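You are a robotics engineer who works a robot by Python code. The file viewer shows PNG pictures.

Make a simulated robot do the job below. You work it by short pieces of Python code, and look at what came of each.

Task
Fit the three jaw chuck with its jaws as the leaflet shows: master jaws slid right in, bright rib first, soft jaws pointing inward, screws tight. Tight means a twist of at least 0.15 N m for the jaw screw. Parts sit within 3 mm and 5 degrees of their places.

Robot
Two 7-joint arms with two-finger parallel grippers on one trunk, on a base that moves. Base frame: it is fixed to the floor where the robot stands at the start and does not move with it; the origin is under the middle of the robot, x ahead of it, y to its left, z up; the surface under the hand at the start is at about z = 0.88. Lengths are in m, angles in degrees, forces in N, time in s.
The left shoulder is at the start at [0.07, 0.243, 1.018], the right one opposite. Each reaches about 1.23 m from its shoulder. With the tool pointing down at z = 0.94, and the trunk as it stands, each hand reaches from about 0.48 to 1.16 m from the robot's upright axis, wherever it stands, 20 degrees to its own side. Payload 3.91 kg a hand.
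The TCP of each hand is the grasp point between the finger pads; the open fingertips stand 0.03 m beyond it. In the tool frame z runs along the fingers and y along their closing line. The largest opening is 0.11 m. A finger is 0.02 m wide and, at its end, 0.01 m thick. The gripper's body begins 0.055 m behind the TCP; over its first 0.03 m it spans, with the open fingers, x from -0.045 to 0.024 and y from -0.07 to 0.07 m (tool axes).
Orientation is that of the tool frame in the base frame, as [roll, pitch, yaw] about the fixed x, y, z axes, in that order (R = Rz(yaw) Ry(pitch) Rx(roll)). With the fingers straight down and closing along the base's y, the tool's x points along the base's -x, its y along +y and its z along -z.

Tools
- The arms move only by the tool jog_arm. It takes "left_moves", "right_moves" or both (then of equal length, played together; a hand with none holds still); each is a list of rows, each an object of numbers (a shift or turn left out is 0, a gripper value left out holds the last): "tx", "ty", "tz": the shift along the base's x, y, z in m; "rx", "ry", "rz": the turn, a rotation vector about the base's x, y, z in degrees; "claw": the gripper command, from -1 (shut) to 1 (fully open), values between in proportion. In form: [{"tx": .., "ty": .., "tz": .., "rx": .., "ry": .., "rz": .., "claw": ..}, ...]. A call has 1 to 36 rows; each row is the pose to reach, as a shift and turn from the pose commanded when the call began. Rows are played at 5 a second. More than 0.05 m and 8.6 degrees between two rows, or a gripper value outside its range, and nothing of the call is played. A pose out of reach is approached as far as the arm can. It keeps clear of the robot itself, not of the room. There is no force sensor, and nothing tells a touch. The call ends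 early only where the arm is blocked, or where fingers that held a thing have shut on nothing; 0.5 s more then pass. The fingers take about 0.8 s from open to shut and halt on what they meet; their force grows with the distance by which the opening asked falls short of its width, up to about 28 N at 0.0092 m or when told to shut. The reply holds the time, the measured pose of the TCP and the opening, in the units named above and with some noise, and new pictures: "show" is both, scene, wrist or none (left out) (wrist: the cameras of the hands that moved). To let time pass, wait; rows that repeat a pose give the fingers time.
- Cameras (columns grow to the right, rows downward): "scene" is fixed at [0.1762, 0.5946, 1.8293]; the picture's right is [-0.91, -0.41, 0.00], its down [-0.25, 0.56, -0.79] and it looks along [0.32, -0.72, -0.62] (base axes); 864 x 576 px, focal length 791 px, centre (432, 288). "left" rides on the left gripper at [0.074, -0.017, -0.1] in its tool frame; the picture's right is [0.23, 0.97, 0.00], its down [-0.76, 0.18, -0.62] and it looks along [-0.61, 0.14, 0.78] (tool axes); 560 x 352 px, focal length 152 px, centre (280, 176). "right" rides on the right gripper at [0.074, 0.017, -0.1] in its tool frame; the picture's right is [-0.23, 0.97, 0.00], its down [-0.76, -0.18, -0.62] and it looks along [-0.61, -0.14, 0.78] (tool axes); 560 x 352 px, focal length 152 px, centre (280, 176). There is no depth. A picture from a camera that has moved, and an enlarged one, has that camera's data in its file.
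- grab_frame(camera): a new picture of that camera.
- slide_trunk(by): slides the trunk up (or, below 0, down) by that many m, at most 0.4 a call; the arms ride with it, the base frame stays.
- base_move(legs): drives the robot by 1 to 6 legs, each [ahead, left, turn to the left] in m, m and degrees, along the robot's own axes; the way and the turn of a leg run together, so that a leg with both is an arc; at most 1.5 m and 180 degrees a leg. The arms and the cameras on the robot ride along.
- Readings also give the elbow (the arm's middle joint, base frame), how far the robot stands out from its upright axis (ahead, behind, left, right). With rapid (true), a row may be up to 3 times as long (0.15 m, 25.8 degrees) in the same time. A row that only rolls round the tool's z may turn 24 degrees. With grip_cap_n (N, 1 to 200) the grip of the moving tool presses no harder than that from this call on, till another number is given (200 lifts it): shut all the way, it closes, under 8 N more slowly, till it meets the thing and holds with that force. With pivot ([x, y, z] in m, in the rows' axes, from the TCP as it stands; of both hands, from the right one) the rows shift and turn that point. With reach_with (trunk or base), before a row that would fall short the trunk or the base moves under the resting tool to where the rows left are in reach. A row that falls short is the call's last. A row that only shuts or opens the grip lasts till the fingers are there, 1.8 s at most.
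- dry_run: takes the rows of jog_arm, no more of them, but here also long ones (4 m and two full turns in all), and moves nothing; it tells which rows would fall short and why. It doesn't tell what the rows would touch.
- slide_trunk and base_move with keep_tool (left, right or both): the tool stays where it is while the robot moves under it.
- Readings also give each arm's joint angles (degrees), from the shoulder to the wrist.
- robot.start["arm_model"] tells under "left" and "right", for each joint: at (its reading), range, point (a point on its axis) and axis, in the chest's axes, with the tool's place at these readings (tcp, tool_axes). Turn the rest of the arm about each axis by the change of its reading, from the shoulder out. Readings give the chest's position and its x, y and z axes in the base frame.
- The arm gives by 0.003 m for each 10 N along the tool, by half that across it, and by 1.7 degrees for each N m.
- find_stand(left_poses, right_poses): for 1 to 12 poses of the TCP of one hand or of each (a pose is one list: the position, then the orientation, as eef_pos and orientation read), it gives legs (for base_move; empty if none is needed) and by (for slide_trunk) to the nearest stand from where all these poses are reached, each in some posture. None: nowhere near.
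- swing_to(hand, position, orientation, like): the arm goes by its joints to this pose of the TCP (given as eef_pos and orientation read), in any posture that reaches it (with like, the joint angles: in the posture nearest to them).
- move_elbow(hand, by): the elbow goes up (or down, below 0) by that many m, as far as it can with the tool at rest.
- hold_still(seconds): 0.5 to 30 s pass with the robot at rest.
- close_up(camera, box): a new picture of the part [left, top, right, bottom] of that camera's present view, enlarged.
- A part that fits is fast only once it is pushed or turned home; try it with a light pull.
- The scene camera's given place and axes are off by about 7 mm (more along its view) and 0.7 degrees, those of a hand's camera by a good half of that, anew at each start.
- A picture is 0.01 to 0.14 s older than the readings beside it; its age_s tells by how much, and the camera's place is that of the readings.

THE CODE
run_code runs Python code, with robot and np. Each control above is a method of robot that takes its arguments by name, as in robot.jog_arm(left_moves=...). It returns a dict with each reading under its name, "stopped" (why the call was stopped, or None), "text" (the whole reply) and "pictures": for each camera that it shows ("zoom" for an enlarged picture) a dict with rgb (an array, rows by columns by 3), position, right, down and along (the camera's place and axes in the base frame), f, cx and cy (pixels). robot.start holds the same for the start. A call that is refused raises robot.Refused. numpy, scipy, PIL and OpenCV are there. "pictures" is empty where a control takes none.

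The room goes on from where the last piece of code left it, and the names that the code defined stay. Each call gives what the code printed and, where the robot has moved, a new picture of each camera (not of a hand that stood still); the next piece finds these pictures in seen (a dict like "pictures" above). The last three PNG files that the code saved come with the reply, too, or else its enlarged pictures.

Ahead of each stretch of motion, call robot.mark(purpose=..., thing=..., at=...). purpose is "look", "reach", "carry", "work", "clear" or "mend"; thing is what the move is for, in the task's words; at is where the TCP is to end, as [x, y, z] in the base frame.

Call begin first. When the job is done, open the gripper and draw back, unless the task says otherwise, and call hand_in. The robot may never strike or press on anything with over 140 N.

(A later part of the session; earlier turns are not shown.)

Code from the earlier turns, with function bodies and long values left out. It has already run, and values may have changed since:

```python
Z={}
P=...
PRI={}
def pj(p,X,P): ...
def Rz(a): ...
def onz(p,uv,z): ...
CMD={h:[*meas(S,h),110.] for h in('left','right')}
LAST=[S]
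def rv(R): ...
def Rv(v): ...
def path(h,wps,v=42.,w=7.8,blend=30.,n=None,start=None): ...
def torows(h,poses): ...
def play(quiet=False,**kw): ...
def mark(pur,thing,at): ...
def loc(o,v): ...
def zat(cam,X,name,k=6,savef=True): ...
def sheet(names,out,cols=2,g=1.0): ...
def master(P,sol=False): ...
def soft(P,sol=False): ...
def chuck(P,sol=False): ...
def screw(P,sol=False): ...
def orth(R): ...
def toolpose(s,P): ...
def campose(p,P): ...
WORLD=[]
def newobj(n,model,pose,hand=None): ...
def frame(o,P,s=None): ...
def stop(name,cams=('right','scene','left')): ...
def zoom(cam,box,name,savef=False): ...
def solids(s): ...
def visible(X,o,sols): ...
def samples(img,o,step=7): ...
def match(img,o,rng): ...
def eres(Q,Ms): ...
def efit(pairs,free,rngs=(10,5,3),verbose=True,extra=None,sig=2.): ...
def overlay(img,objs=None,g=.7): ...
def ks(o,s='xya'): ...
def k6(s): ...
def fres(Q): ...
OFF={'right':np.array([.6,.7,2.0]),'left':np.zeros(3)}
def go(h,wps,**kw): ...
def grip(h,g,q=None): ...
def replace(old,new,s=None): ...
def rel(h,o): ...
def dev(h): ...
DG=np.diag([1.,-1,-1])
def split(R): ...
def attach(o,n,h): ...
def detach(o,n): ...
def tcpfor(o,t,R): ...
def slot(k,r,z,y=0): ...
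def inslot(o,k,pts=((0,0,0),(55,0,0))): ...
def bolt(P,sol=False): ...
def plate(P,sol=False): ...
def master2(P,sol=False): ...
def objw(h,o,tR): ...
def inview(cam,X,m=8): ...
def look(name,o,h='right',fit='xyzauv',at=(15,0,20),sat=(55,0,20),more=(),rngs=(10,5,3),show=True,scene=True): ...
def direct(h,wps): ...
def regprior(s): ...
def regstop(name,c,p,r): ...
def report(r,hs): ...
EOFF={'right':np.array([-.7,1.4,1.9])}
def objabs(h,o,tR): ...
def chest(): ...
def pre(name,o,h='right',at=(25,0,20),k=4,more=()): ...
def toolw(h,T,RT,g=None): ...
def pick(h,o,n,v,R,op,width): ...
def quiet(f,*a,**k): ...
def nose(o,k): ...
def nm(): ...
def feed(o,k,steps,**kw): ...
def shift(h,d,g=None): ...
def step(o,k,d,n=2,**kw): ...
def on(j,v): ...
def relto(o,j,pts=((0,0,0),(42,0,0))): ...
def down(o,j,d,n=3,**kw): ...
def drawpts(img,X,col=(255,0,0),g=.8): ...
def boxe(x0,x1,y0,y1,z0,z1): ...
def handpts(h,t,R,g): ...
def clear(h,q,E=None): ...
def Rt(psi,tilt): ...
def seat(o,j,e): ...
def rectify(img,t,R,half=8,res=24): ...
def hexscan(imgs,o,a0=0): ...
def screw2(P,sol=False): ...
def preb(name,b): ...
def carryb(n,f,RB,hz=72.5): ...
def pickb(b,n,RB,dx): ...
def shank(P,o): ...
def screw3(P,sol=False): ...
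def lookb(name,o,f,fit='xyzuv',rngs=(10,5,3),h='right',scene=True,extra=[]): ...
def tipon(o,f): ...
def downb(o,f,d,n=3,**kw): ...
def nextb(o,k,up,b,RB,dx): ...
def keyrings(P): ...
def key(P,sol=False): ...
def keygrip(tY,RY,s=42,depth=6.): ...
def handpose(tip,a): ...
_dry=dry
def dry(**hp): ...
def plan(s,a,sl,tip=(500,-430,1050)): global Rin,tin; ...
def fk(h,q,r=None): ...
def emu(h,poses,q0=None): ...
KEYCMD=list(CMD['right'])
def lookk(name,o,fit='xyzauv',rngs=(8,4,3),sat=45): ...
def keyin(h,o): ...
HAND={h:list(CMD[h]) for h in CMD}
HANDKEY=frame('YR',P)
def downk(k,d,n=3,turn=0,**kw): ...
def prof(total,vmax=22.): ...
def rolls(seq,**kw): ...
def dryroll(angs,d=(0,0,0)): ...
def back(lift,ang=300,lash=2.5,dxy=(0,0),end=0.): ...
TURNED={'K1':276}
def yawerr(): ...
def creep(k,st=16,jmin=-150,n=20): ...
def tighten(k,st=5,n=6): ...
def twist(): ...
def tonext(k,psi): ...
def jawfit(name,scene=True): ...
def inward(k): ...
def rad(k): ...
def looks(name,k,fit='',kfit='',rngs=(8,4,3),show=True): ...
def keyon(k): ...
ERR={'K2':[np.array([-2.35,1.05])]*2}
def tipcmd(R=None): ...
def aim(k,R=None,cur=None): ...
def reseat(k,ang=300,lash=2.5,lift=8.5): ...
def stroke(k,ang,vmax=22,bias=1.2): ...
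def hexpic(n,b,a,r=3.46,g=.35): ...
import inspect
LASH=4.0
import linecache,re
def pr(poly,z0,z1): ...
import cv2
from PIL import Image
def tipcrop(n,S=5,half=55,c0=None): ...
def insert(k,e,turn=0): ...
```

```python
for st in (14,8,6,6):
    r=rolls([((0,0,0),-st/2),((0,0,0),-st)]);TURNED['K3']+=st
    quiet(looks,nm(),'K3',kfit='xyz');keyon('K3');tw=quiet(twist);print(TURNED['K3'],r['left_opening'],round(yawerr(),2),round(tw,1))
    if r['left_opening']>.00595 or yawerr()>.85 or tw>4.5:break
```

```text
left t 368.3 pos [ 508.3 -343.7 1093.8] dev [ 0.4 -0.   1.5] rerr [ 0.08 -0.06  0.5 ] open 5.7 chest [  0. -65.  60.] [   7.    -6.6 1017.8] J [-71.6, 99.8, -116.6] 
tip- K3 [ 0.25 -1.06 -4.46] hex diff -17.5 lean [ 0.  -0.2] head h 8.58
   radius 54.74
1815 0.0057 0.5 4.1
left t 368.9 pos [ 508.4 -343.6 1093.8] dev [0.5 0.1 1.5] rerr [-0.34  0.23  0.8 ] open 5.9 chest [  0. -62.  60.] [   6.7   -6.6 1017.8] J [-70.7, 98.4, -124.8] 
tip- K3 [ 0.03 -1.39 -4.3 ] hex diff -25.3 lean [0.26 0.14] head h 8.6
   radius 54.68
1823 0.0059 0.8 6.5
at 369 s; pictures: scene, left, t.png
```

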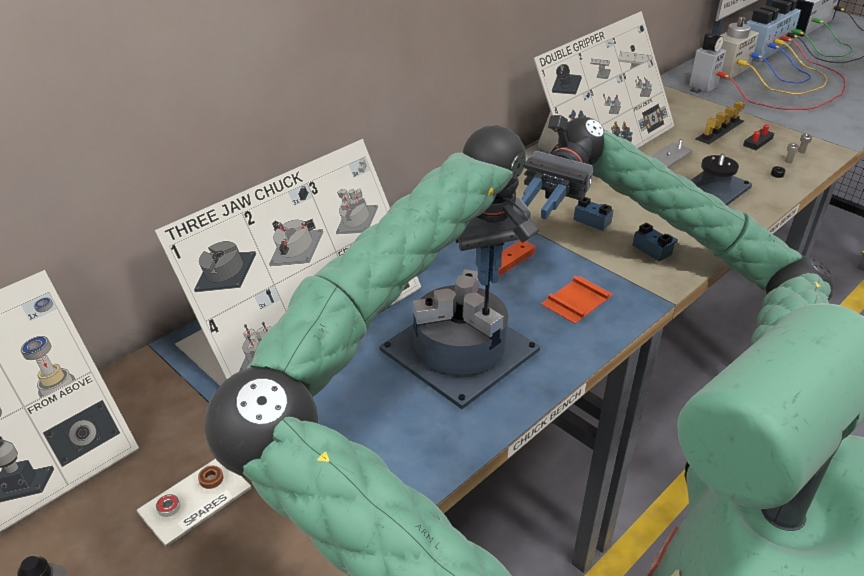

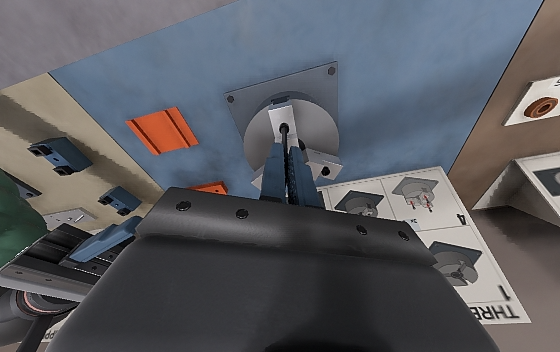

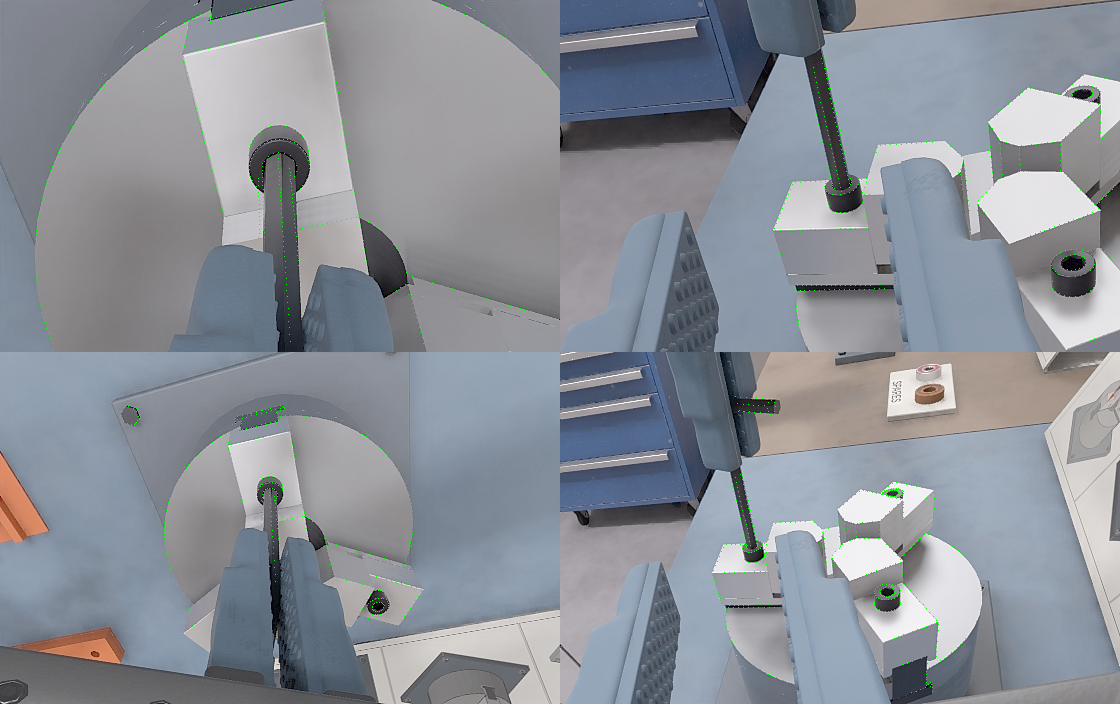

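```python
print(HAND,HANDKEY,KEYCMD,CMD,OFF,EOFF)
for o in('YR','YL','Y','Yb'):print(o,{a:round(P[o+a],2) for a in 'xyzauv' if o+a in P})
jawfit('jf_a')
```

```text
{'left': [array([ 503.1195, -421.9839, 1141.6926]), array([[ 0.8206, -0.5715,  0.006 ],
       [-0.5714, -0.8206, -0.0086],
       [ 0.0098,  0.0037, -0.9999]]), 0], 'right': [array([ 498.685 , -446.3427, 1093.7049]), array([[ 0.0098,  0.9956,  0.0932],
       [ 0.1412, -0.0936,  0.9855],
       [ 0.9899,  0.0035, -0.1415]]), np.float64(0.0)]} (array([ 501.0343, -421.2655, 1050.7979]), array([[-0.8203, -0.572 ,  0.    ],
       [ 0.572 , -0.8203,  0.0014],
       [-0.0008,  0.0012,  1.    ]])) [array([ 431.348 , -585.2816,  914.5199]), array([[ 0.28  ,  0.9557, -0.0912],
       [ 0.96  , -0.2789,  0.0247],
       [-0.0018, -0.0945, -0.9955]]), 0] {'left': [array([ 510.4739, -344.8581, 1091.9412]), array([[-0.6691,  0.7431,  0.    ],
       [ 0.7431,  0.6691,  0.    ],
       [ 0.    ,  0.    , -1.    ]]), 0], 'right': [array([ 490.2979, -535.0422, 1106.4355]), array([[ 0.0098,  0.9956,  0.0932],
       [ 0.1412, -0.0936,  0.9855],
       [ 0.9899,  0.0035, -0.1415]]), np.float64(30.0)]} {'right': array([-1.,  1.,  2.]), 'left': array([-2.6,  1.2,  0.4])} {'right': array([-1. ,  1.8,  1.8]), 'left': array([-2.6,  0.8,  0.6])}
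YR {'x': -41.29, 'y': 0.18, 'z': 30.63, 'a': 60.51, 'u': 71.18, 'v': 40.12}
YL {'x': 0.54, 'y': 0.13, 'z': 92.01, 'a': 180.09, 'u': 0.02, 'v': 0.14}
Y {'x': 414.87, 'y': -621.7, 'z': 886.24, 'a': 138.73, 'u': 74.73, 'v': 33.52}
Yb {'x': 415.15, 'y': -623.75, 'z': 885.43, 'a': 138.81, 'u': 75.27, 'v': 33.17}
F1 in slot 1 [array([80.28, -0.55,  6.96]), array([25.29,  0.47,  6.83])] rot [-0.07 -0.13 -1.06]
J1 in slot 1 [array([ 80.01,  -0.17, -22.07]), array([ 25.02,   0.69, -22.07])] rot [ 0.   0.  -0.9]
F2 in slot 2 [array([79.8 , -0.17,  6.82]), array([24.8 ,  0.49,  6.82])] rot [ 0.    0.   -0.69]
J2 in slot 2 [array([ 79.73,  -1.37, -22.11]), array([ 24.74,  -0.4 , -22.11])] rot [ 0.    0.   -1.01]
F3 in slot 0 [array([79.26,  0.27,  6.76]), array([24.26,  1.11,  6.8 ])] rot [ 0.06  0.04 -0.87]
J3 in slot 0 [array([ 79.3 ,  -0.07, -22.06]), array([ 24.35,   2.21, -22.06])] rot [ 0.    0.   -2.37]
at 369 s; pictures: t.png, t2.png
```

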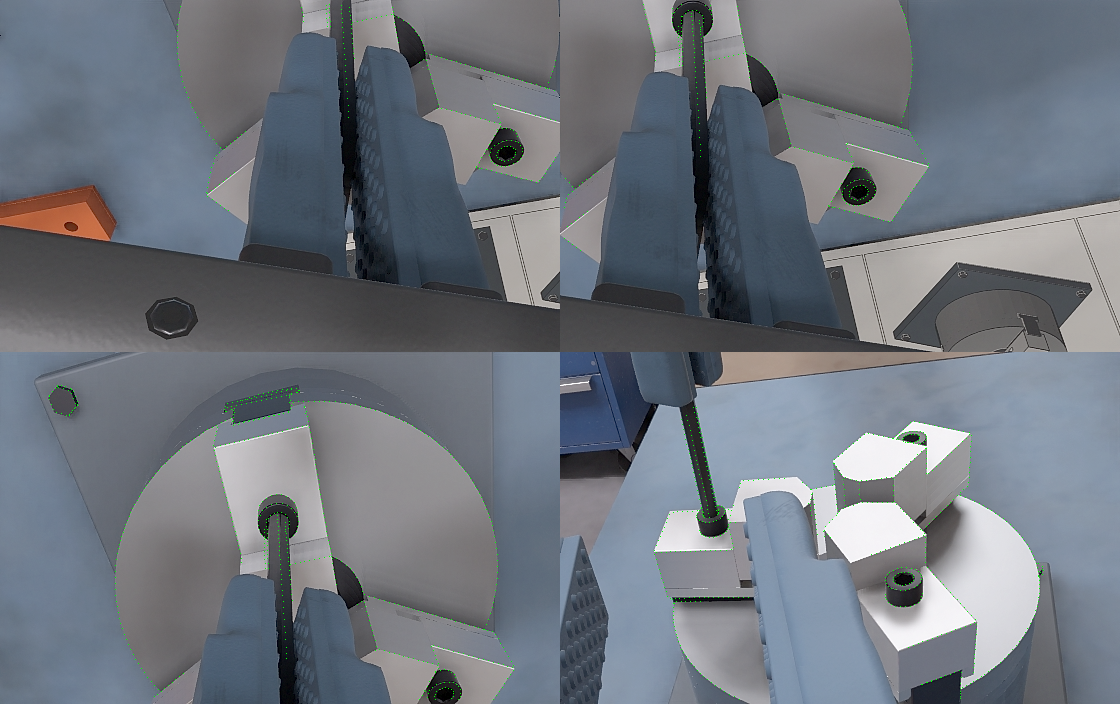

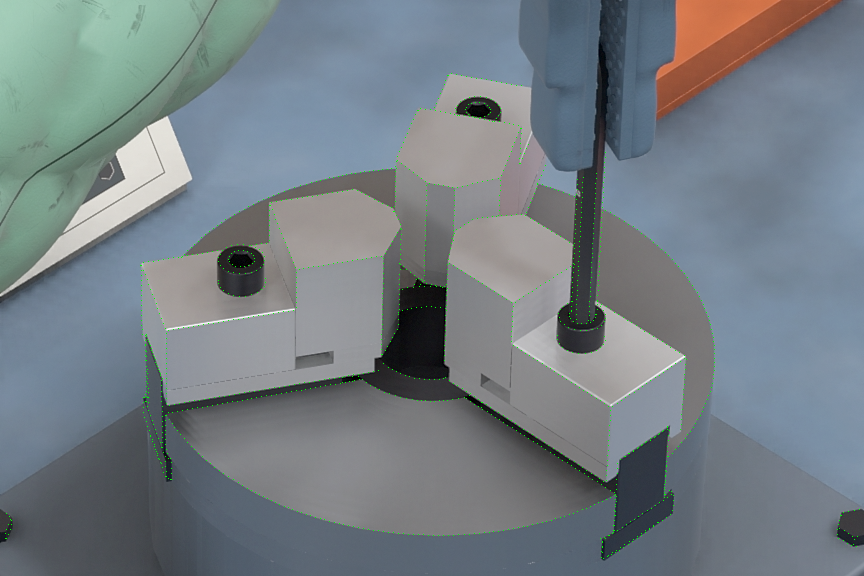

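```python
c=CMD['left'];un=9.
q0=[(c[0],Rz(un/2)@c[1],0),(c[0],Rz(un)@c[1],0),(c[0]+[0,0,3],Rz(un)@c[1],0),(c[0]+[0,0,9],Rz(un)@c[1],0)]
HL=HAND['left'];HR=HAND['right']
ql=q0+path('left',[(c[0]+[0,0,30],Rz(un+35)@c[1]),((c[0]+[0,0,40])*.5+HL[0]*.5,Rz(un+110)@c[1]),(HL[0],HL[1])],w=8.3,blend=10,start=list(q0[-1]))
qr=path('right',[(HR[0],HR[1],30)],v=16)
k0=len(ql)-4
qr=[tuple(CMD['right'])]*k0+qr;ql=ql+[ql[-1]]*(len(qr)-len(ql))
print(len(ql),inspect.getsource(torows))
rows=torows('left',ql);print(np.round([[r_.get(k,0) for k in('tx','ty','tz','rx','ry','rz')] for r_ in rows],3))
```

```text
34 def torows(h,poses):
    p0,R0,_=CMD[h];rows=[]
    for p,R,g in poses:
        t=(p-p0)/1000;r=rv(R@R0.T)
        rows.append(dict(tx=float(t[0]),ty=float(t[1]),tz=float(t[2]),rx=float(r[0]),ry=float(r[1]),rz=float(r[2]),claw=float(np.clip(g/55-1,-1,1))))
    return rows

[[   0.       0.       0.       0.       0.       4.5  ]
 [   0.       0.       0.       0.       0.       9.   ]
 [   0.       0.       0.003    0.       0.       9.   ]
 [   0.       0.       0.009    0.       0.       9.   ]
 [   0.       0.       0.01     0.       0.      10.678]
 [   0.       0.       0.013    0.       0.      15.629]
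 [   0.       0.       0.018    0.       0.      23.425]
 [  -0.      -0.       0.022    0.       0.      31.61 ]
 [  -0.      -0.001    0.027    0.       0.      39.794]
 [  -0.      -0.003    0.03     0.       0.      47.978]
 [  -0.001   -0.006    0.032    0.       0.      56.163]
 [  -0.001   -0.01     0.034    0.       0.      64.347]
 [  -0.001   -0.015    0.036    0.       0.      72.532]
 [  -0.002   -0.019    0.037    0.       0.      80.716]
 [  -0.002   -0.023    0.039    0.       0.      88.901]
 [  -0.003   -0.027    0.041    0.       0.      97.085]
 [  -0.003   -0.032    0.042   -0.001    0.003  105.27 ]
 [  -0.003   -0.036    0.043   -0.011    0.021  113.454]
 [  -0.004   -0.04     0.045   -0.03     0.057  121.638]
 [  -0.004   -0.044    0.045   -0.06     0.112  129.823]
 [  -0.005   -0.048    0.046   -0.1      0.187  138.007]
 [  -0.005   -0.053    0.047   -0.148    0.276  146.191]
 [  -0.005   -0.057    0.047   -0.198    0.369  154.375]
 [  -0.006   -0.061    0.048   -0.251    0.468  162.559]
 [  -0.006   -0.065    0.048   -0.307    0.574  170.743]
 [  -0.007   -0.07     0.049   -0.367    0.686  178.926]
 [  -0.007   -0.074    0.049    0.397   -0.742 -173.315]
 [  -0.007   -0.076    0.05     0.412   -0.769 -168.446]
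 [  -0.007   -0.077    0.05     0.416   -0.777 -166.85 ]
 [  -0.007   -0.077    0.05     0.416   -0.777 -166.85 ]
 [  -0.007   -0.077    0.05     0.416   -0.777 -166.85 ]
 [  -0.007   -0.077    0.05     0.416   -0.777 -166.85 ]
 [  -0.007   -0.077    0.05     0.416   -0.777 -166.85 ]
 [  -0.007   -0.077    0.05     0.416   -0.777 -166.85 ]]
at 369 s; pictures: none, as the robot has not moved
```

```python
def torows(h,poses):
    p0,R0,_=CMD[h];rows=[];prev=np.zeros(3)
    for p,R,g in poses:
        t=(p-p0)/1000;r=rv(R@R0.T);a=np.linalg.norm(r)
        if a>90 and r@prev<0:r=r*(1-360/a)
        prev=r
        rows.append(dict(tx=float(t[0]),ty=float(t[1]),tz=float(t[2]),rx=float(r[0]),ry=float(r[1]),rz=float(r[2]),claw=float(np.clip(g/55-1,-1,1))))
    return rows
dry(left=ql,right=qr)
mark('carry','hex key',HL[0]+OFF['left'])
play(left=ql,right=qr)
lookk('hb1','YL');keyin('right','YL');keyin('left','YL')
ti=np.array([P['YR'+k] for k in'xyz']);Ri=DG@Rz(P['YRa'])@Rv([P['YRu'],P['YRv'],0]);print('wanted',ti.round(2),(ti+Ri[:,2]*92).round(2),Ri[:,0].round(3))
```

```text
34 every row is in reach
left t 376.3 pos [ 501.5 -421.3 1142.5] dev [ 1.  -0.5  0.4] rerr [ 0.02  0.19 -0.25] open 5.7 chest [  1. -60.  69.] [   6.1   -7.5 1018. ] J [-40.9, 79.4, 50.2] 
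right t 376.3 pos [ 498.5 -443.2 1095.6] dev [ 0.8  2.1 -0.1] rerr [ 0.04  0.13 -0.12] open 30.1 chest [  1. -60.  69.] [   6.1   -7.5 1018. ] J [160.3, -67.3, 120.2] 
hb1left_0=-0.45±0.23, hb1left_1=-0.93±0.24, hb1left_2=0.27±0.29, hb1left_3=0.01±0.08, hb1left_4=-0.03±0.07, hb1left_5=-0.01±0.07, hb1right_0=0.40±0.25, hb1right_1=0.41±0.36, hb1right_2=-0.22±0.40, hb1right_3=0.02±0.08, hb1right_4=-0.08±0.08, hb1right_5=-0.07±0.08, YLx=1.55±0.29, YLy=0.03±0.26, YLz=92.23±0.43, YLa=180.24±0.49, YLu=-0.03±0.29, YLv=0.47±0.29
[('hb1_l', 'YL', 23, 0.5), ('hb1_l', 'c', 32, 0.31), ('hb1_l', 'F3', 102, 0.59), ('hb1_rc', 'YL', 98, 0.38), ('hb1_rc', 'c', 29, 0.42), ('hb1_rc', 'F1', 28, 0.31), ('hb1_rc', 'F2', 87, 0.27), ('hb1_rc', 'F3', 46, 0.43), ('hb1_lc', 'YL', 17, 0.45), ('hb1_lc', 'c', 87, 0.1), ('hb1_lc', 'C0', 17, 0.34), ('hb1_lc', 'F1', 72, 0.34), ('hb1_lc', 'F2', 106, 0.26), ('hb1_lc', 'F3', 78, 0.47), ('hb1_r', 'YL', 64, 0.31)]
key in right tip [-42.87   2.03  28.09] top [48.34  1.45 16.11] x [ 0.058 -0.872  0.485]
key in left tip [ 1.55  0.03 92.23] top [0.78 0.08 0.23] x [-1.     0.004  0.008]
wanted [-41.29   0.18  30.63] [49.75  0.31 17.36] [ 0.072 -0.871  0.486]
at 376 s; pictures: scene, right, left, t.png
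```

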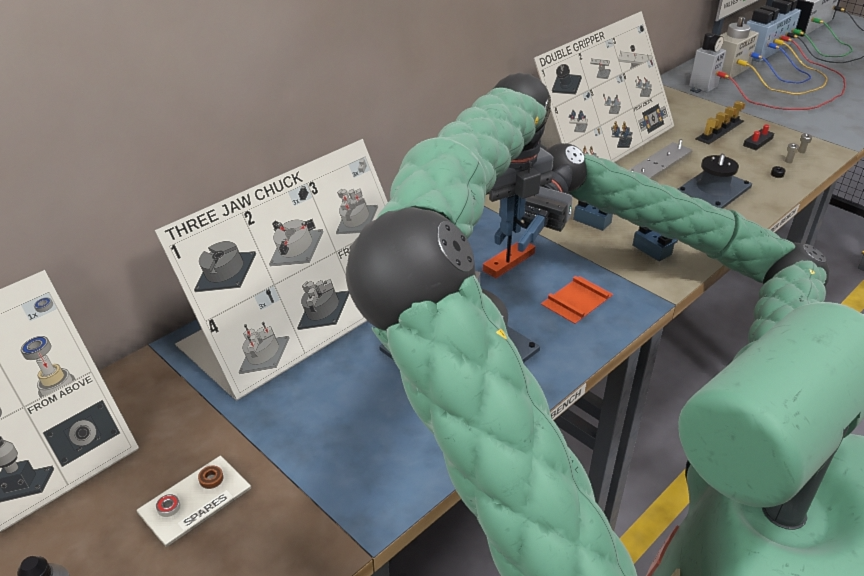

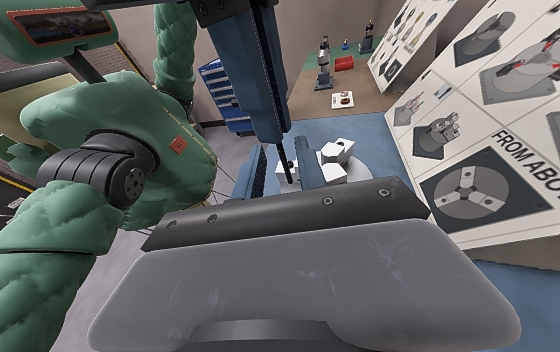

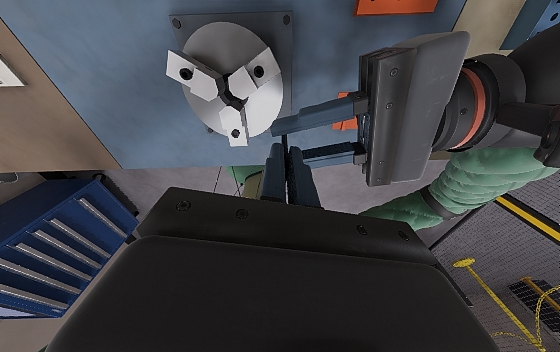

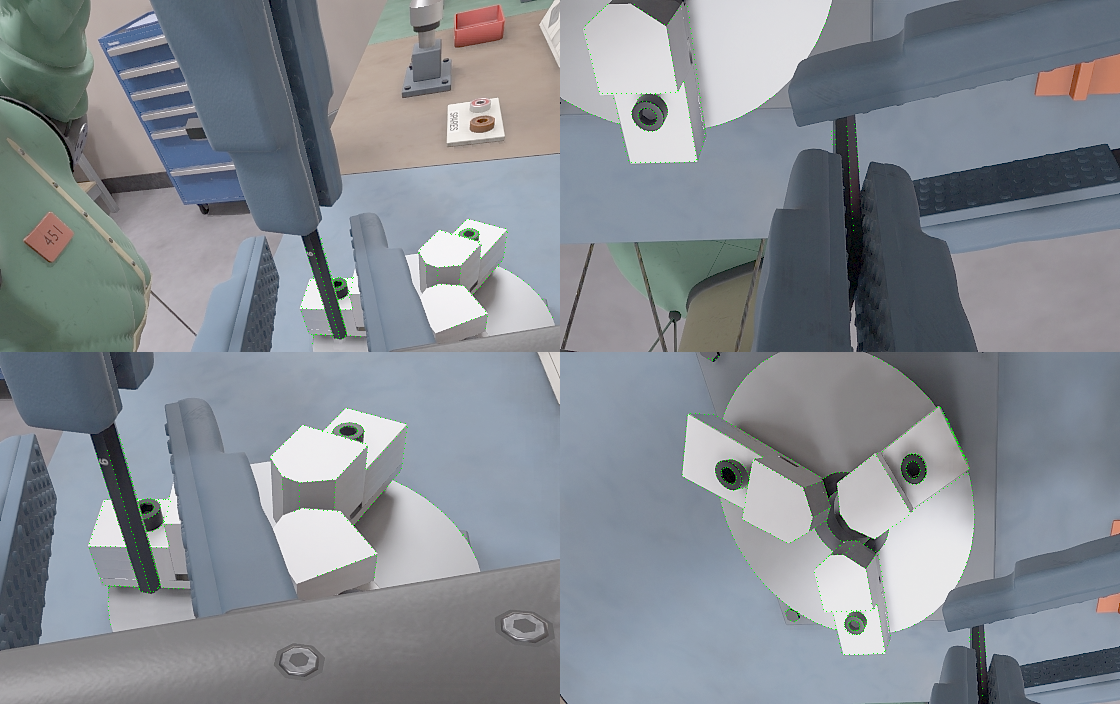

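```python
jawfit('jf_b',scene=False)
name='jf_b';E=[]
for k in('K1','K2','K3'):
    zat('left',loc(k,(0,0,-4)),name+k+'l',6,0);zat('right',loc(k,(0,0,-4)),name+k+'r',6,0);E+=[(name+k+'l',k),(name+k+'r',k)]
    for a in 'xyz':PRI[k+a]=(P[k+a],1.)
efit(E,sum([ks(k,'xyz') for k in('K1','K2','K3')],[]),(6,4,3))
for k in('K1','K2','K3'):print(k,round(rad(k),2),round(P[k+'z']-P['F'+k[1]+'z']-26.8,2))
```

```text
F1 in slot 1 [array([80.38, -0.3 ,  6.96]), array([25.39,  0.57,  6.83])] rot [-0.07 -0.13 -0.9 ]
J1 in slot 1 [array([ 80.01,  -0.17, -22.07]), array([ 25.02,   0.69, -22.07])] rot [ 0.   0.  -0.9]
F2 in slot 2 [array([79.7 , -0.19,  6.82]), array([24.71,  0.38,  6.82])] rot [ 0.    0.   -0.59]
J2 in slot 2 [array([ 79.73,  -1.37, -22.11]), array([ 24.74,  -0.4 , -22.11])] rot [ 0.    0.   -1.01]
F3 in slot 0 [array([79.69,  0.68,  6.76]), array([24.69,  0.8 ,  6.8 ])] rot [ 0.06  0.04 -0.13]
J3 in slot 0 [array([ 79.3 ,  -0.07, -22.06]), array([ 24.35,   2.21, -22.06])] rot [ 0.    0.   -2.37]
K1x=567.86±0.11, K1y=-415.94±0.17, K1z=1006.15±0.95, K2x=601.72±0.10, K2y=-326.49±0.19, K2z=1005.91±0.27, K3x=507.50±0.12, K3y=-342.23±0.21, K3z=1006.23±0.29
[('jf_bK1l', 'K1', 54, 0.6), ('jf_bK2l', 'K2', 56, 0.54), ('jf_bK2r', 'K2', 39, 0.19), ('jf_bK3l', 'K3', 55, 0.32), ('jf_bK3r', 'K3', 37, 0.19)]
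K1 55.38 8.27
K2 55.17 8.16
K3 54.82 8.54
at 376 s; pictures: t.png
```

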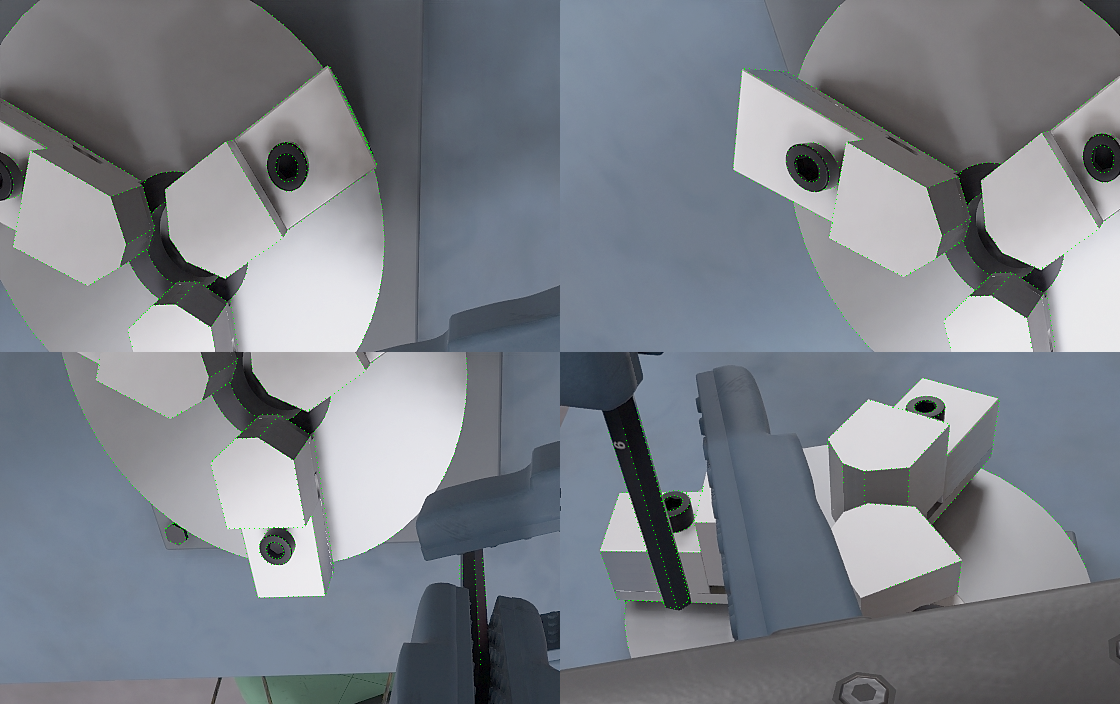

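```python
mark('reach','hex key',CMD['right'][0]+OFF['right'])
c=CMD['right'];dv=c[1]@np.array([-1.2,1.5,-1.8])
play(right=[(c[0]+dv*.5,c[1],22),(c[0]+dv,c[1],14),(c[0]+dv,c[1],0)])
lookk('hb2','YL');keyin('right','YL');keyin('left','YL');print(LAST[0]['left_opening'],LAST[0]['right_opening'])
```

```text
right t 377.2 pos [ 499.5 -445.6 1095.2] dev [0.5 1.8 0.4] rerr [ 0.05  0.14 -0.22] open 5.4 chest [  0. -60.  69.] [   6.2   -7.4 1018. ] J [160.3, -67.4, 120.2] 
hb2left_0=1.39±0.22, hb2left_1=-1.74±0.24, hb2left_2=-0.23±0.27, hb2left_3=-0.09±0.08, hb2left_4=-0.03±0.07, hb2left_5=-0.06±0.07, hb2right_0=1.86±0.22, hb2right_1=0.90±0.40, hb2right_2=1.59±0.43, hb2right_3=0.08±0.08, hb2right_4=-0.13±0.08, hb2right_5=-0.02±0.08, YLx=1.49±0.34, YLy=0.04±0.36, YLz=92.19±0.48, YLa=180.24±0.50, YLu=0.04±0.37, YLv=0.45±0.41
[('hb2_l', 'YL', 10, 0.27), ('hb2_l', 'c', 42, 0.08), ('hb2_l', 'C0', 4, 0.2), ('hb2_l', 'F3', 107, 0.3), ('hb2_rc', 'YL', 1, 0.35), ('hb2_rc', 'c', 32, 0.32), ('hb2_rc', 'F1', 56, 0.19), ('hb2_rc', 'F2', 100, 0.26), ('hb2_rc', 'F3', 49, 0.21), ('hb2_lc', 'YL', 6, 0.1), ('hb2_lc', 'c', 92, 0.09), ('hb2_lc', 'C0', 20, 0.43), ('hb2_lc', 'F1', 72, 0.27), ('hb2_lc', 'F2', 106, 0.14), ('hb2_lc', 'F3', 78, 0.16), ('hb2_r', 'YL', 2, 0.83)]
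key in right tip [-41.05   0.43  29.7 ] top [50.22  0.28 18.13] x [ 0.06  -0.872  0.485]
key in left tip [ 1.49  0.04 92.19] top [ 0.77 -0.02  0.19] x [-1.     0.004  0.008]
0.0057 0.0054
at 377 s; pictures: scene, right, t.png
```

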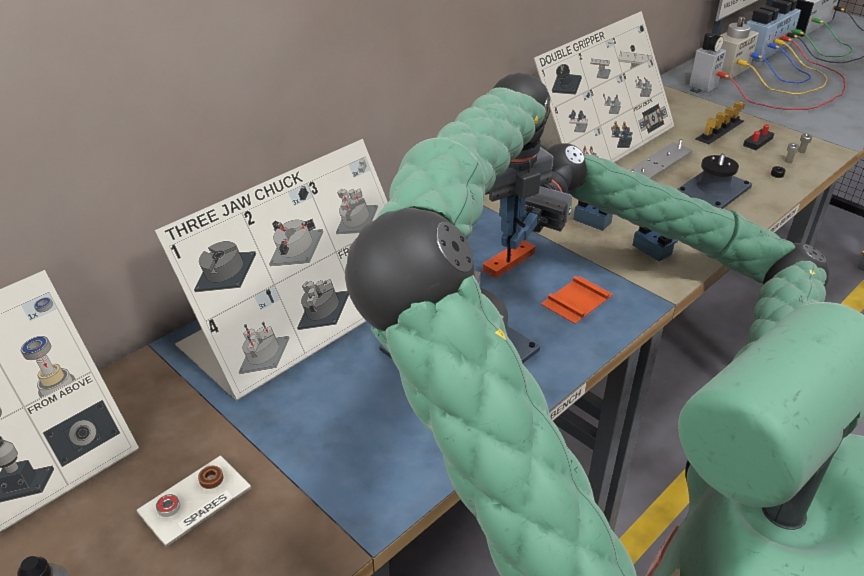

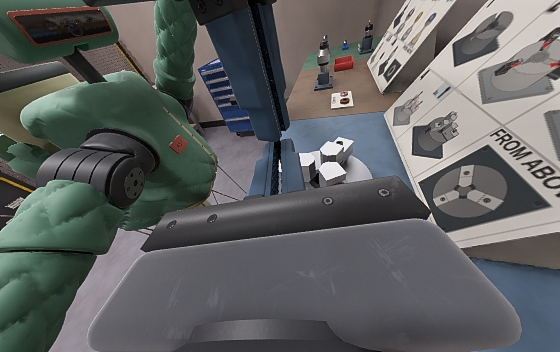

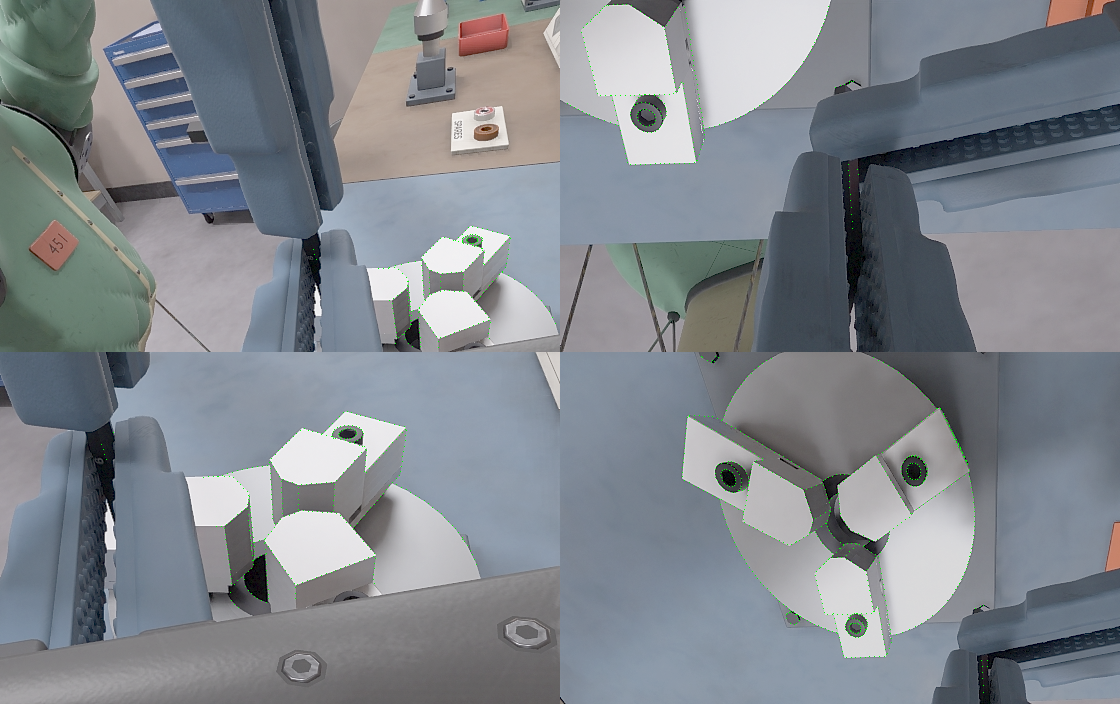

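```python
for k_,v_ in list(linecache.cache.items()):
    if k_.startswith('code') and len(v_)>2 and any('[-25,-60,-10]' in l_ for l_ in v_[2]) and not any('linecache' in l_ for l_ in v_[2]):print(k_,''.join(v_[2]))
print(WORLD)
YRold={a:P['YR'+a] for a in 'xyzauv'}
attach('YL','YQ','right')
Tq,Rq=objabs('right','YQ',frame('Y',P));Tb,Rb=objabs('right','YQ',frame('Yb',P));print(Tq,Tb,KEYCMD[0],rv(Rq@KEYCMD[1].T),rv(Rb@KEYCMD[1].T))
cl=CMD['left'];cr=CMD['right']
TK=KEYCMD[0];RK=KEYCMD[1];rr=rv(cr[1]@RK.T);print(np.linalg.norm(rr))
qr=path('right',[(cr[0]+[-25,-60,-10],Rv(.85*rr)@RK),(TK+[3,9,50],Rv(.05*rr)@RK),(TK+[0,0,16],RK)],n=20)
ql=[(cl[0],cl[1],26)]+path('left',[(cl[0]+[0,0,65],None,30),([500,-130,1260],Rz(-50)@cl[1],60)],start=[cl[0],cl[1],26],v=26,blend=20)
print(len(ql),[np.round(p[0]-cl[0]) for p in ql[:8]])
qr=[tuple(cr)]*5+qr
ql=ql+[ql[-1]]*(len(qr)-len(ql));print(len(ql),len(qr),clear('left',ql).min(),clear('right',qr).min())
_dry(left=ql,right=qr)
```

```text
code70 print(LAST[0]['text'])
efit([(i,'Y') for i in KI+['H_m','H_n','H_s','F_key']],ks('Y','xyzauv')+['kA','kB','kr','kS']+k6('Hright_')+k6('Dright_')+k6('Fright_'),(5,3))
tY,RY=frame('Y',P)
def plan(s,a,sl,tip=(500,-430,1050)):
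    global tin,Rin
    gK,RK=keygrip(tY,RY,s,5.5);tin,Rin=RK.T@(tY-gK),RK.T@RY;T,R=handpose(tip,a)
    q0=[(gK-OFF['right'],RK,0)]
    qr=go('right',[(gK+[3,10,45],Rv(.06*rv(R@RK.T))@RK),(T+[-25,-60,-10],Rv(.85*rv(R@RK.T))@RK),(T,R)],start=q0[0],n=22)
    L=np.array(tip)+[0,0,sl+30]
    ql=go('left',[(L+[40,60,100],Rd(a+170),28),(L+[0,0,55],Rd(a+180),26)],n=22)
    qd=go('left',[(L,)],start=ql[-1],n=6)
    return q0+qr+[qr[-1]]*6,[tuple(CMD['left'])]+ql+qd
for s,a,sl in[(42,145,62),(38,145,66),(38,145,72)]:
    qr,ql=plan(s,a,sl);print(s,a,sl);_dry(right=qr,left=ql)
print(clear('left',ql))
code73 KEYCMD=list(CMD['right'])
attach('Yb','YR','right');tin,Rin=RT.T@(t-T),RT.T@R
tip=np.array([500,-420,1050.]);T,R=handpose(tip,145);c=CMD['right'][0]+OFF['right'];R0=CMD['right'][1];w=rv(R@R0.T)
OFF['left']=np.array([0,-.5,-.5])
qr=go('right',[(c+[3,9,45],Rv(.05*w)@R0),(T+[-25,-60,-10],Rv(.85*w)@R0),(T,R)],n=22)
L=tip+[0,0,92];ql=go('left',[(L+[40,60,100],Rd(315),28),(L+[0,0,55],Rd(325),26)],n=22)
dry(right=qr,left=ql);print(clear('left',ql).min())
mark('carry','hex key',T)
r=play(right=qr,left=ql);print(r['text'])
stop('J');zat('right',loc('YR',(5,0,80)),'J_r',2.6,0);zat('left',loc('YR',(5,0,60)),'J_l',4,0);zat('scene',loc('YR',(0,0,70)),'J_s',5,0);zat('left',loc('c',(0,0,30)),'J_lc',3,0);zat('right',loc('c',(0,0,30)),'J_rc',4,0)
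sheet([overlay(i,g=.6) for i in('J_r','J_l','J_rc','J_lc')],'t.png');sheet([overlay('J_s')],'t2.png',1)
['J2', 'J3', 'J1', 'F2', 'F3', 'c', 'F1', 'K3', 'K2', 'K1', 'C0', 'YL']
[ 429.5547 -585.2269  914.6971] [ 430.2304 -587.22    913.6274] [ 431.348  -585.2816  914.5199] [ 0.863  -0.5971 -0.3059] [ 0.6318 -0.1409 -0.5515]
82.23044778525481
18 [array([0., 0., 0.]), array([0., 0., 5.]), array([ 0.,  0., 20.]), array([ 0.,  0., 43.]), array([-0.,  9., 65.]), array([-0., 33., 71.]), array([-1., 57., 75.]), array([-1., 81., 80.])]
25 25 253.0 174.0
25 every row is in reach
at 377 s; pictures: scene
```

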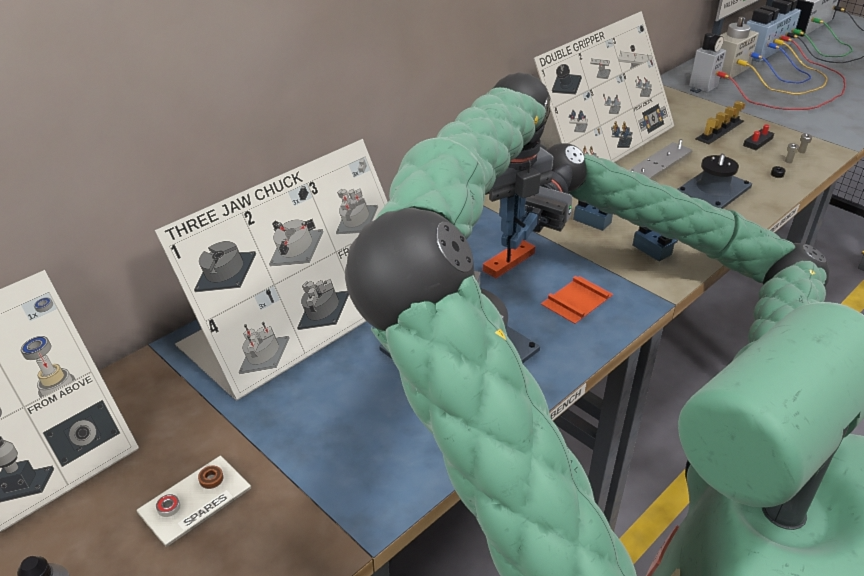

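```python
ql=[(cl[0],cl[1],26)]+path('left',[(cl[0]+[0,0,65],None,30),([690,-100,1270],Rz(-100)@cl[1],70)],start=[cl[0],cl[1],26],v=26,blend=20)
ql=ql+[ql[-1]]*(len(qr)-len(ql));print(len(ql),len(qr),clear('left',ql).min());assert clear('left',ql).min()>80 and len(ql)==len(qr)
dry(left=ql,right=qr)
mark('carry','hex key',TK+OFF['right'])
play(left=ql,right=qr)
stop('kb1');zat('right',loc('YQ',(5,0,65)),'kb1_r',2.6,0);zat('scene',loc('YQ',(5,0,45)),'kb1_s',6,0)
sheet([overlay('kb1_r',g=.7)],'t.png',1);sheet([overlay('kb1_s')],'t2.png',1)
```

```text
25 25 253.0
25 every row is in reach
left t 383.1 pos [ 686.2  -98.5 1271.4] dev [-1.2  0.3  1. ] rerr [-0.17 -0.12  0.05] open 68.0 chest [  0. -67.  44.] [   6.7   -3.9 1017.7] J [-57.1, 103.9, -62.3] 
right t 383.1 pos [ 430.6 -582.6  931.4] dev [ 0.3  1.7 -1.1] rerr [0.22 0.02 0.36] open 5.3 chest [  0. -67.  44.] [   6.7   -3.9 1017.7] J [98.8, -115.3, 136.6]
at 383 s; pictures: scene, right, left, t.png, t2.png
```

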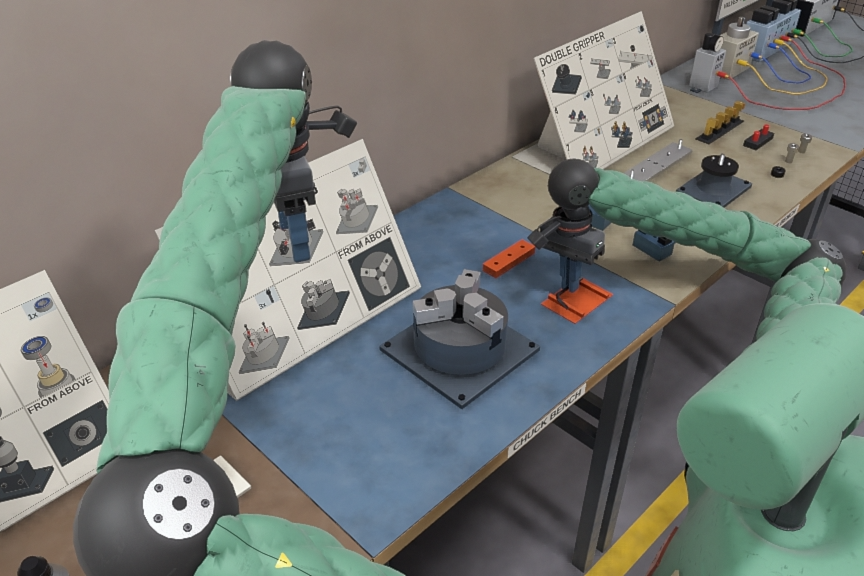

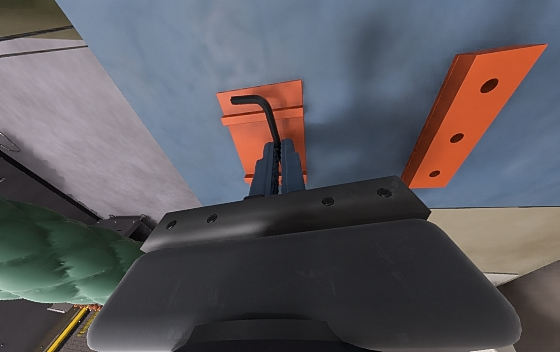

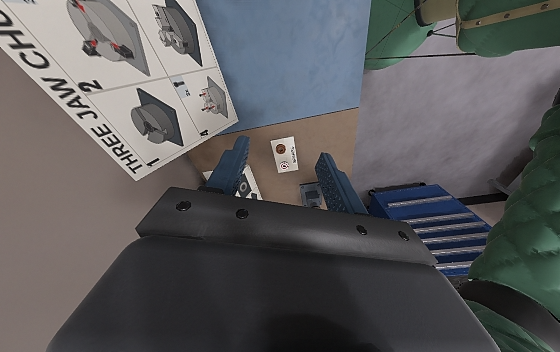

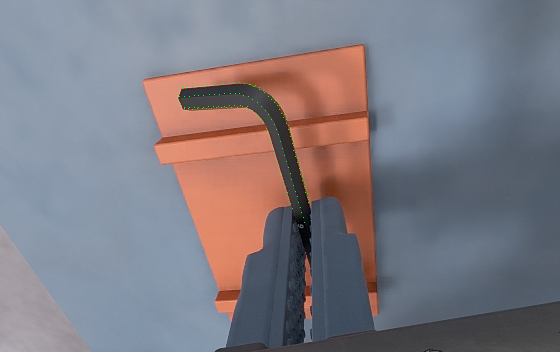

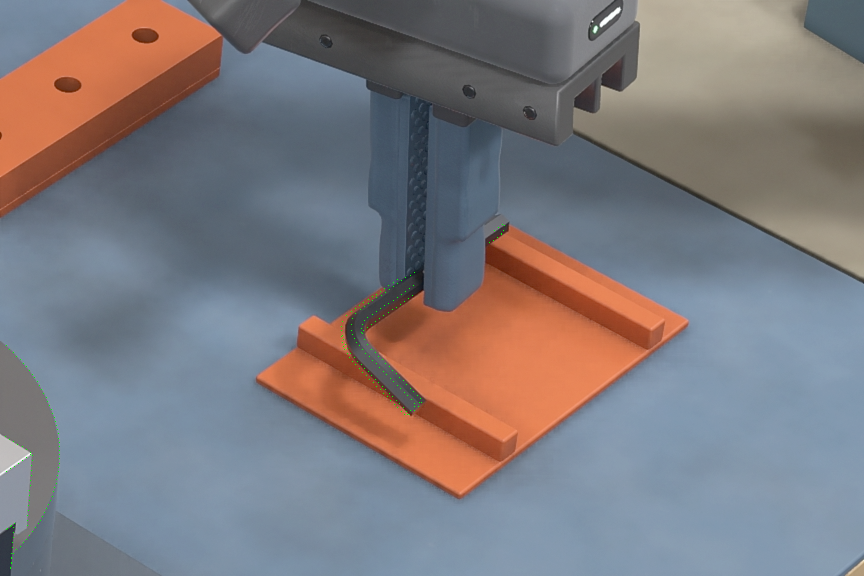

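```python
for a in 'xyzauv':PRI['YQ'+a]=(P['YQ'+a],1.5)
efit([('kb1_r','YQ'),('kb1_s','YQ')],k6('kb1right_')+ks('YQ','xyzauv'),(8,4,3));keyin('right','YQ')
t,R=frame('YQ',P);print('now',t,t+R[:,2]*92,t+R[:,2]*92+R[:,0]*30)
for o in('Y','Yb'):
    t,R=frame(o,P);print(o,t,t+R[:,2]*92,t+R[:,2]*92+R[:,0]*30,objw('right','YQ',(t,R))[0])
Ty,Ry=objw('right','YQ',frame('Y',P));print(rv(Ry@CMD['right'][1].T),CMD['right'][0])
Image.fromarray(Z['H_s']['rgb']).save('t.png')
im=Z['kb1_s']['rgb'].copy()
for o,col in(('Y',(0,255,0)),('Yb',(0,0,255))):
    for s_ in range(0,93,4):
        u=pj(Z['kb1_s'],loc(o,(0,0,s_)),P);cv2.circle(im,(int(u[0]),int(u[1])),2,col,-1)
Image.fromarray(im).save('t2.png')
```

```text
kb1right_0=0.07±0.36, kb1right_1=0.34±0.68, kb1right_2=-0.45±0.67, kb1right_3=0.04±0.10, kb1right_4=0.00±0.10, kb1right_5=0.06±0.10, YQx=-41.68±0.23, YQy=0.07±0.45, YQz=29.54±0.90, YQa=61.23±0.50, YQu=73.28±0.59, YQv=39.91±0.64
[('kb1_r', 'YQ', 110, 0.15), ('kb1_s', 'YQ', 114, 0.13)]
key in right tip [-41.68   0.07  29.54] top [49.72  0.39 19.03] x [ 0.058 -0.878  0.475]
now [ 414.9284 -622.9503  902.8535] [ 441.2924 -535.4388  913.374 ] [ 415.2446 -526.1898  901.7137]
Y [ 414.8731 -621.695   886.2378] [ 441.6742 -534.6454  899.2019] [ 416.0224 -524.9375  887.0471] [ 430.8323 -584.7438  915.0471]
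Yb [ 415.1451 -623.7494  885.4321] [ 442.4172 -536.764   897.8326] [ 416.7101 -526.9952  885.8445] [ 431.512  -586.7353  913.9766]
[ 1.1426 -1.5147 -0.4907] [ 431.348  -585.2816  930.5199]
at 383 s; pictures: t.png, t2.png
```

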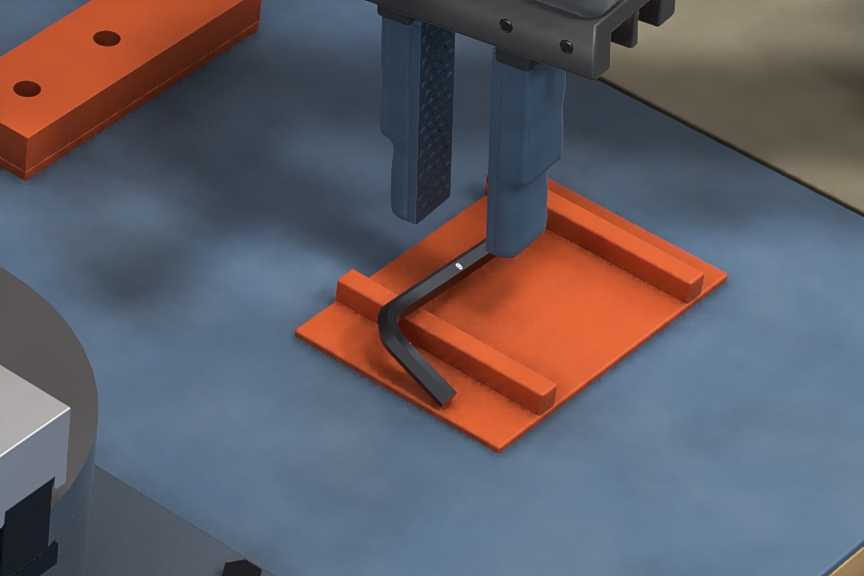

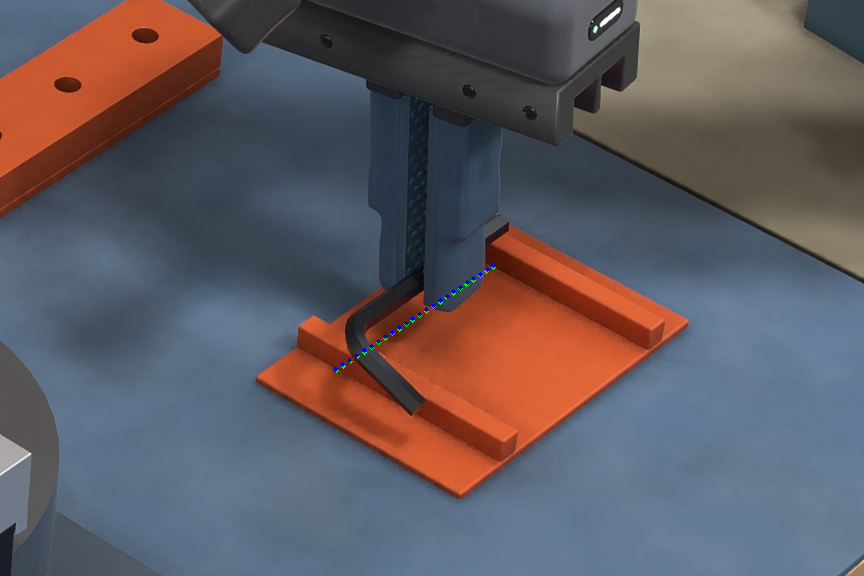

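```python
p=Z['kb1_s']
def on(uv,z):
    try:return np.array(onz(p,uv,z,P))
    except Exception as ex:return np.array(onz('kb1_s',uv,z))
A,B=on((487,262),882.3),on((648,347),882.3);Ea,Eb=on((258,378),882.3),on((461,494),882.3);print(A,B,Ea,Eb)
t,R=frame('Y',P);u=R[:,2]*[1,1,0];u/=np.linalg.norm(u)
def dist(X,A,B):
    n=np.cross(B-A,[0,0,1]);n/=np.linalg.norm(n);n*=np.sign(n@u);return (X-A)@n
print('tip from far bar',dist(t,A,B),'leg end from edge',dist(t+R[:,2]*92+R[:,0]*32,Ea,Eb))
```

```text
[ 418.41 -628.59  882.3 ] [ 360.02 -607.06  882.3 ] [ 467.62 -541.65  882.3 ] [ 394.11 -513.82  882.3 ]
tip from far bar 5.2455741361179244 leg end from edge -2.6391635486269376
at 383 s; pictures: none, as the robot has not moved
```

```python
Tt=np.array([430.8,-586.0,914.4])
q=path('right',[(Tt,Ry)],n=5);dry(right=q);play(right=q)
stop('kb2');zat('right',loc('YQ',(5,0,65)),'kb2_r',2.6,0);zat('scene',loc('YQ',(5,0,45)),'kb2_s',6,0)
for a in 'xyzauv':PRI['YQ'+a]=(P['YQ'+a],1.)
efit([('kb2_r','YQ'),('kb2_s','YQ')],k6('kb2right_')+ks('YQ','xyzauv'),(8,4,3));keyin('right','YQ')
t,R=frame('YQ',P);print('now',t,t+R[:,2]*92,t+R[:,2]*92+R[:,0]*30)
sheet([overlay('kb2_r',g=.7)],'t.png',1);sheet([overlay('kb2_s')],'t2.png',1)
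```

```text
5 every row is in reach
right t 384.5 pos [ 429.  -585.3  915.4] dev [-0.8 -0.3 -1. ] rerr [-0.15  0.26 -0.16] open 5.3 chest [  0. -67.  43.] [   6.7   -3.9 1017.8] J [97.3, -113.3, 136.3] 
kb2right_0=-0.85±0.31, kb2right_1=-0.28±0.67, kb2right_2=-0.75±0.64, kb2right_3=-0.03±0.10, kb2right_4=0.06±0.10, kb2right_5=-0.00±0.10, YQx=-41.73±0.20, YQy=-0.15±0.38, YQz=29.60±0.71, YQa=61.28±0.43, YQu=73.51±0.46, YQv=39.80±0.55
[('kb2_r', 'YQ', 110, 0.13), ('kb2_s', 'YQ', 114, 0.14)]
key in right tip [-41.73  -0.15  29.6 ] top [49.69  0.32 19.34] x [ 0.058 -0.879  0.473]
now [ 414.4426 -623.9869  885.9147] [ 442.1406 -537.105   898.0953] [ 416.5035 -527.2411  886.0353]
at 385 s; pictures: scene, right, t.png, t2.png
```

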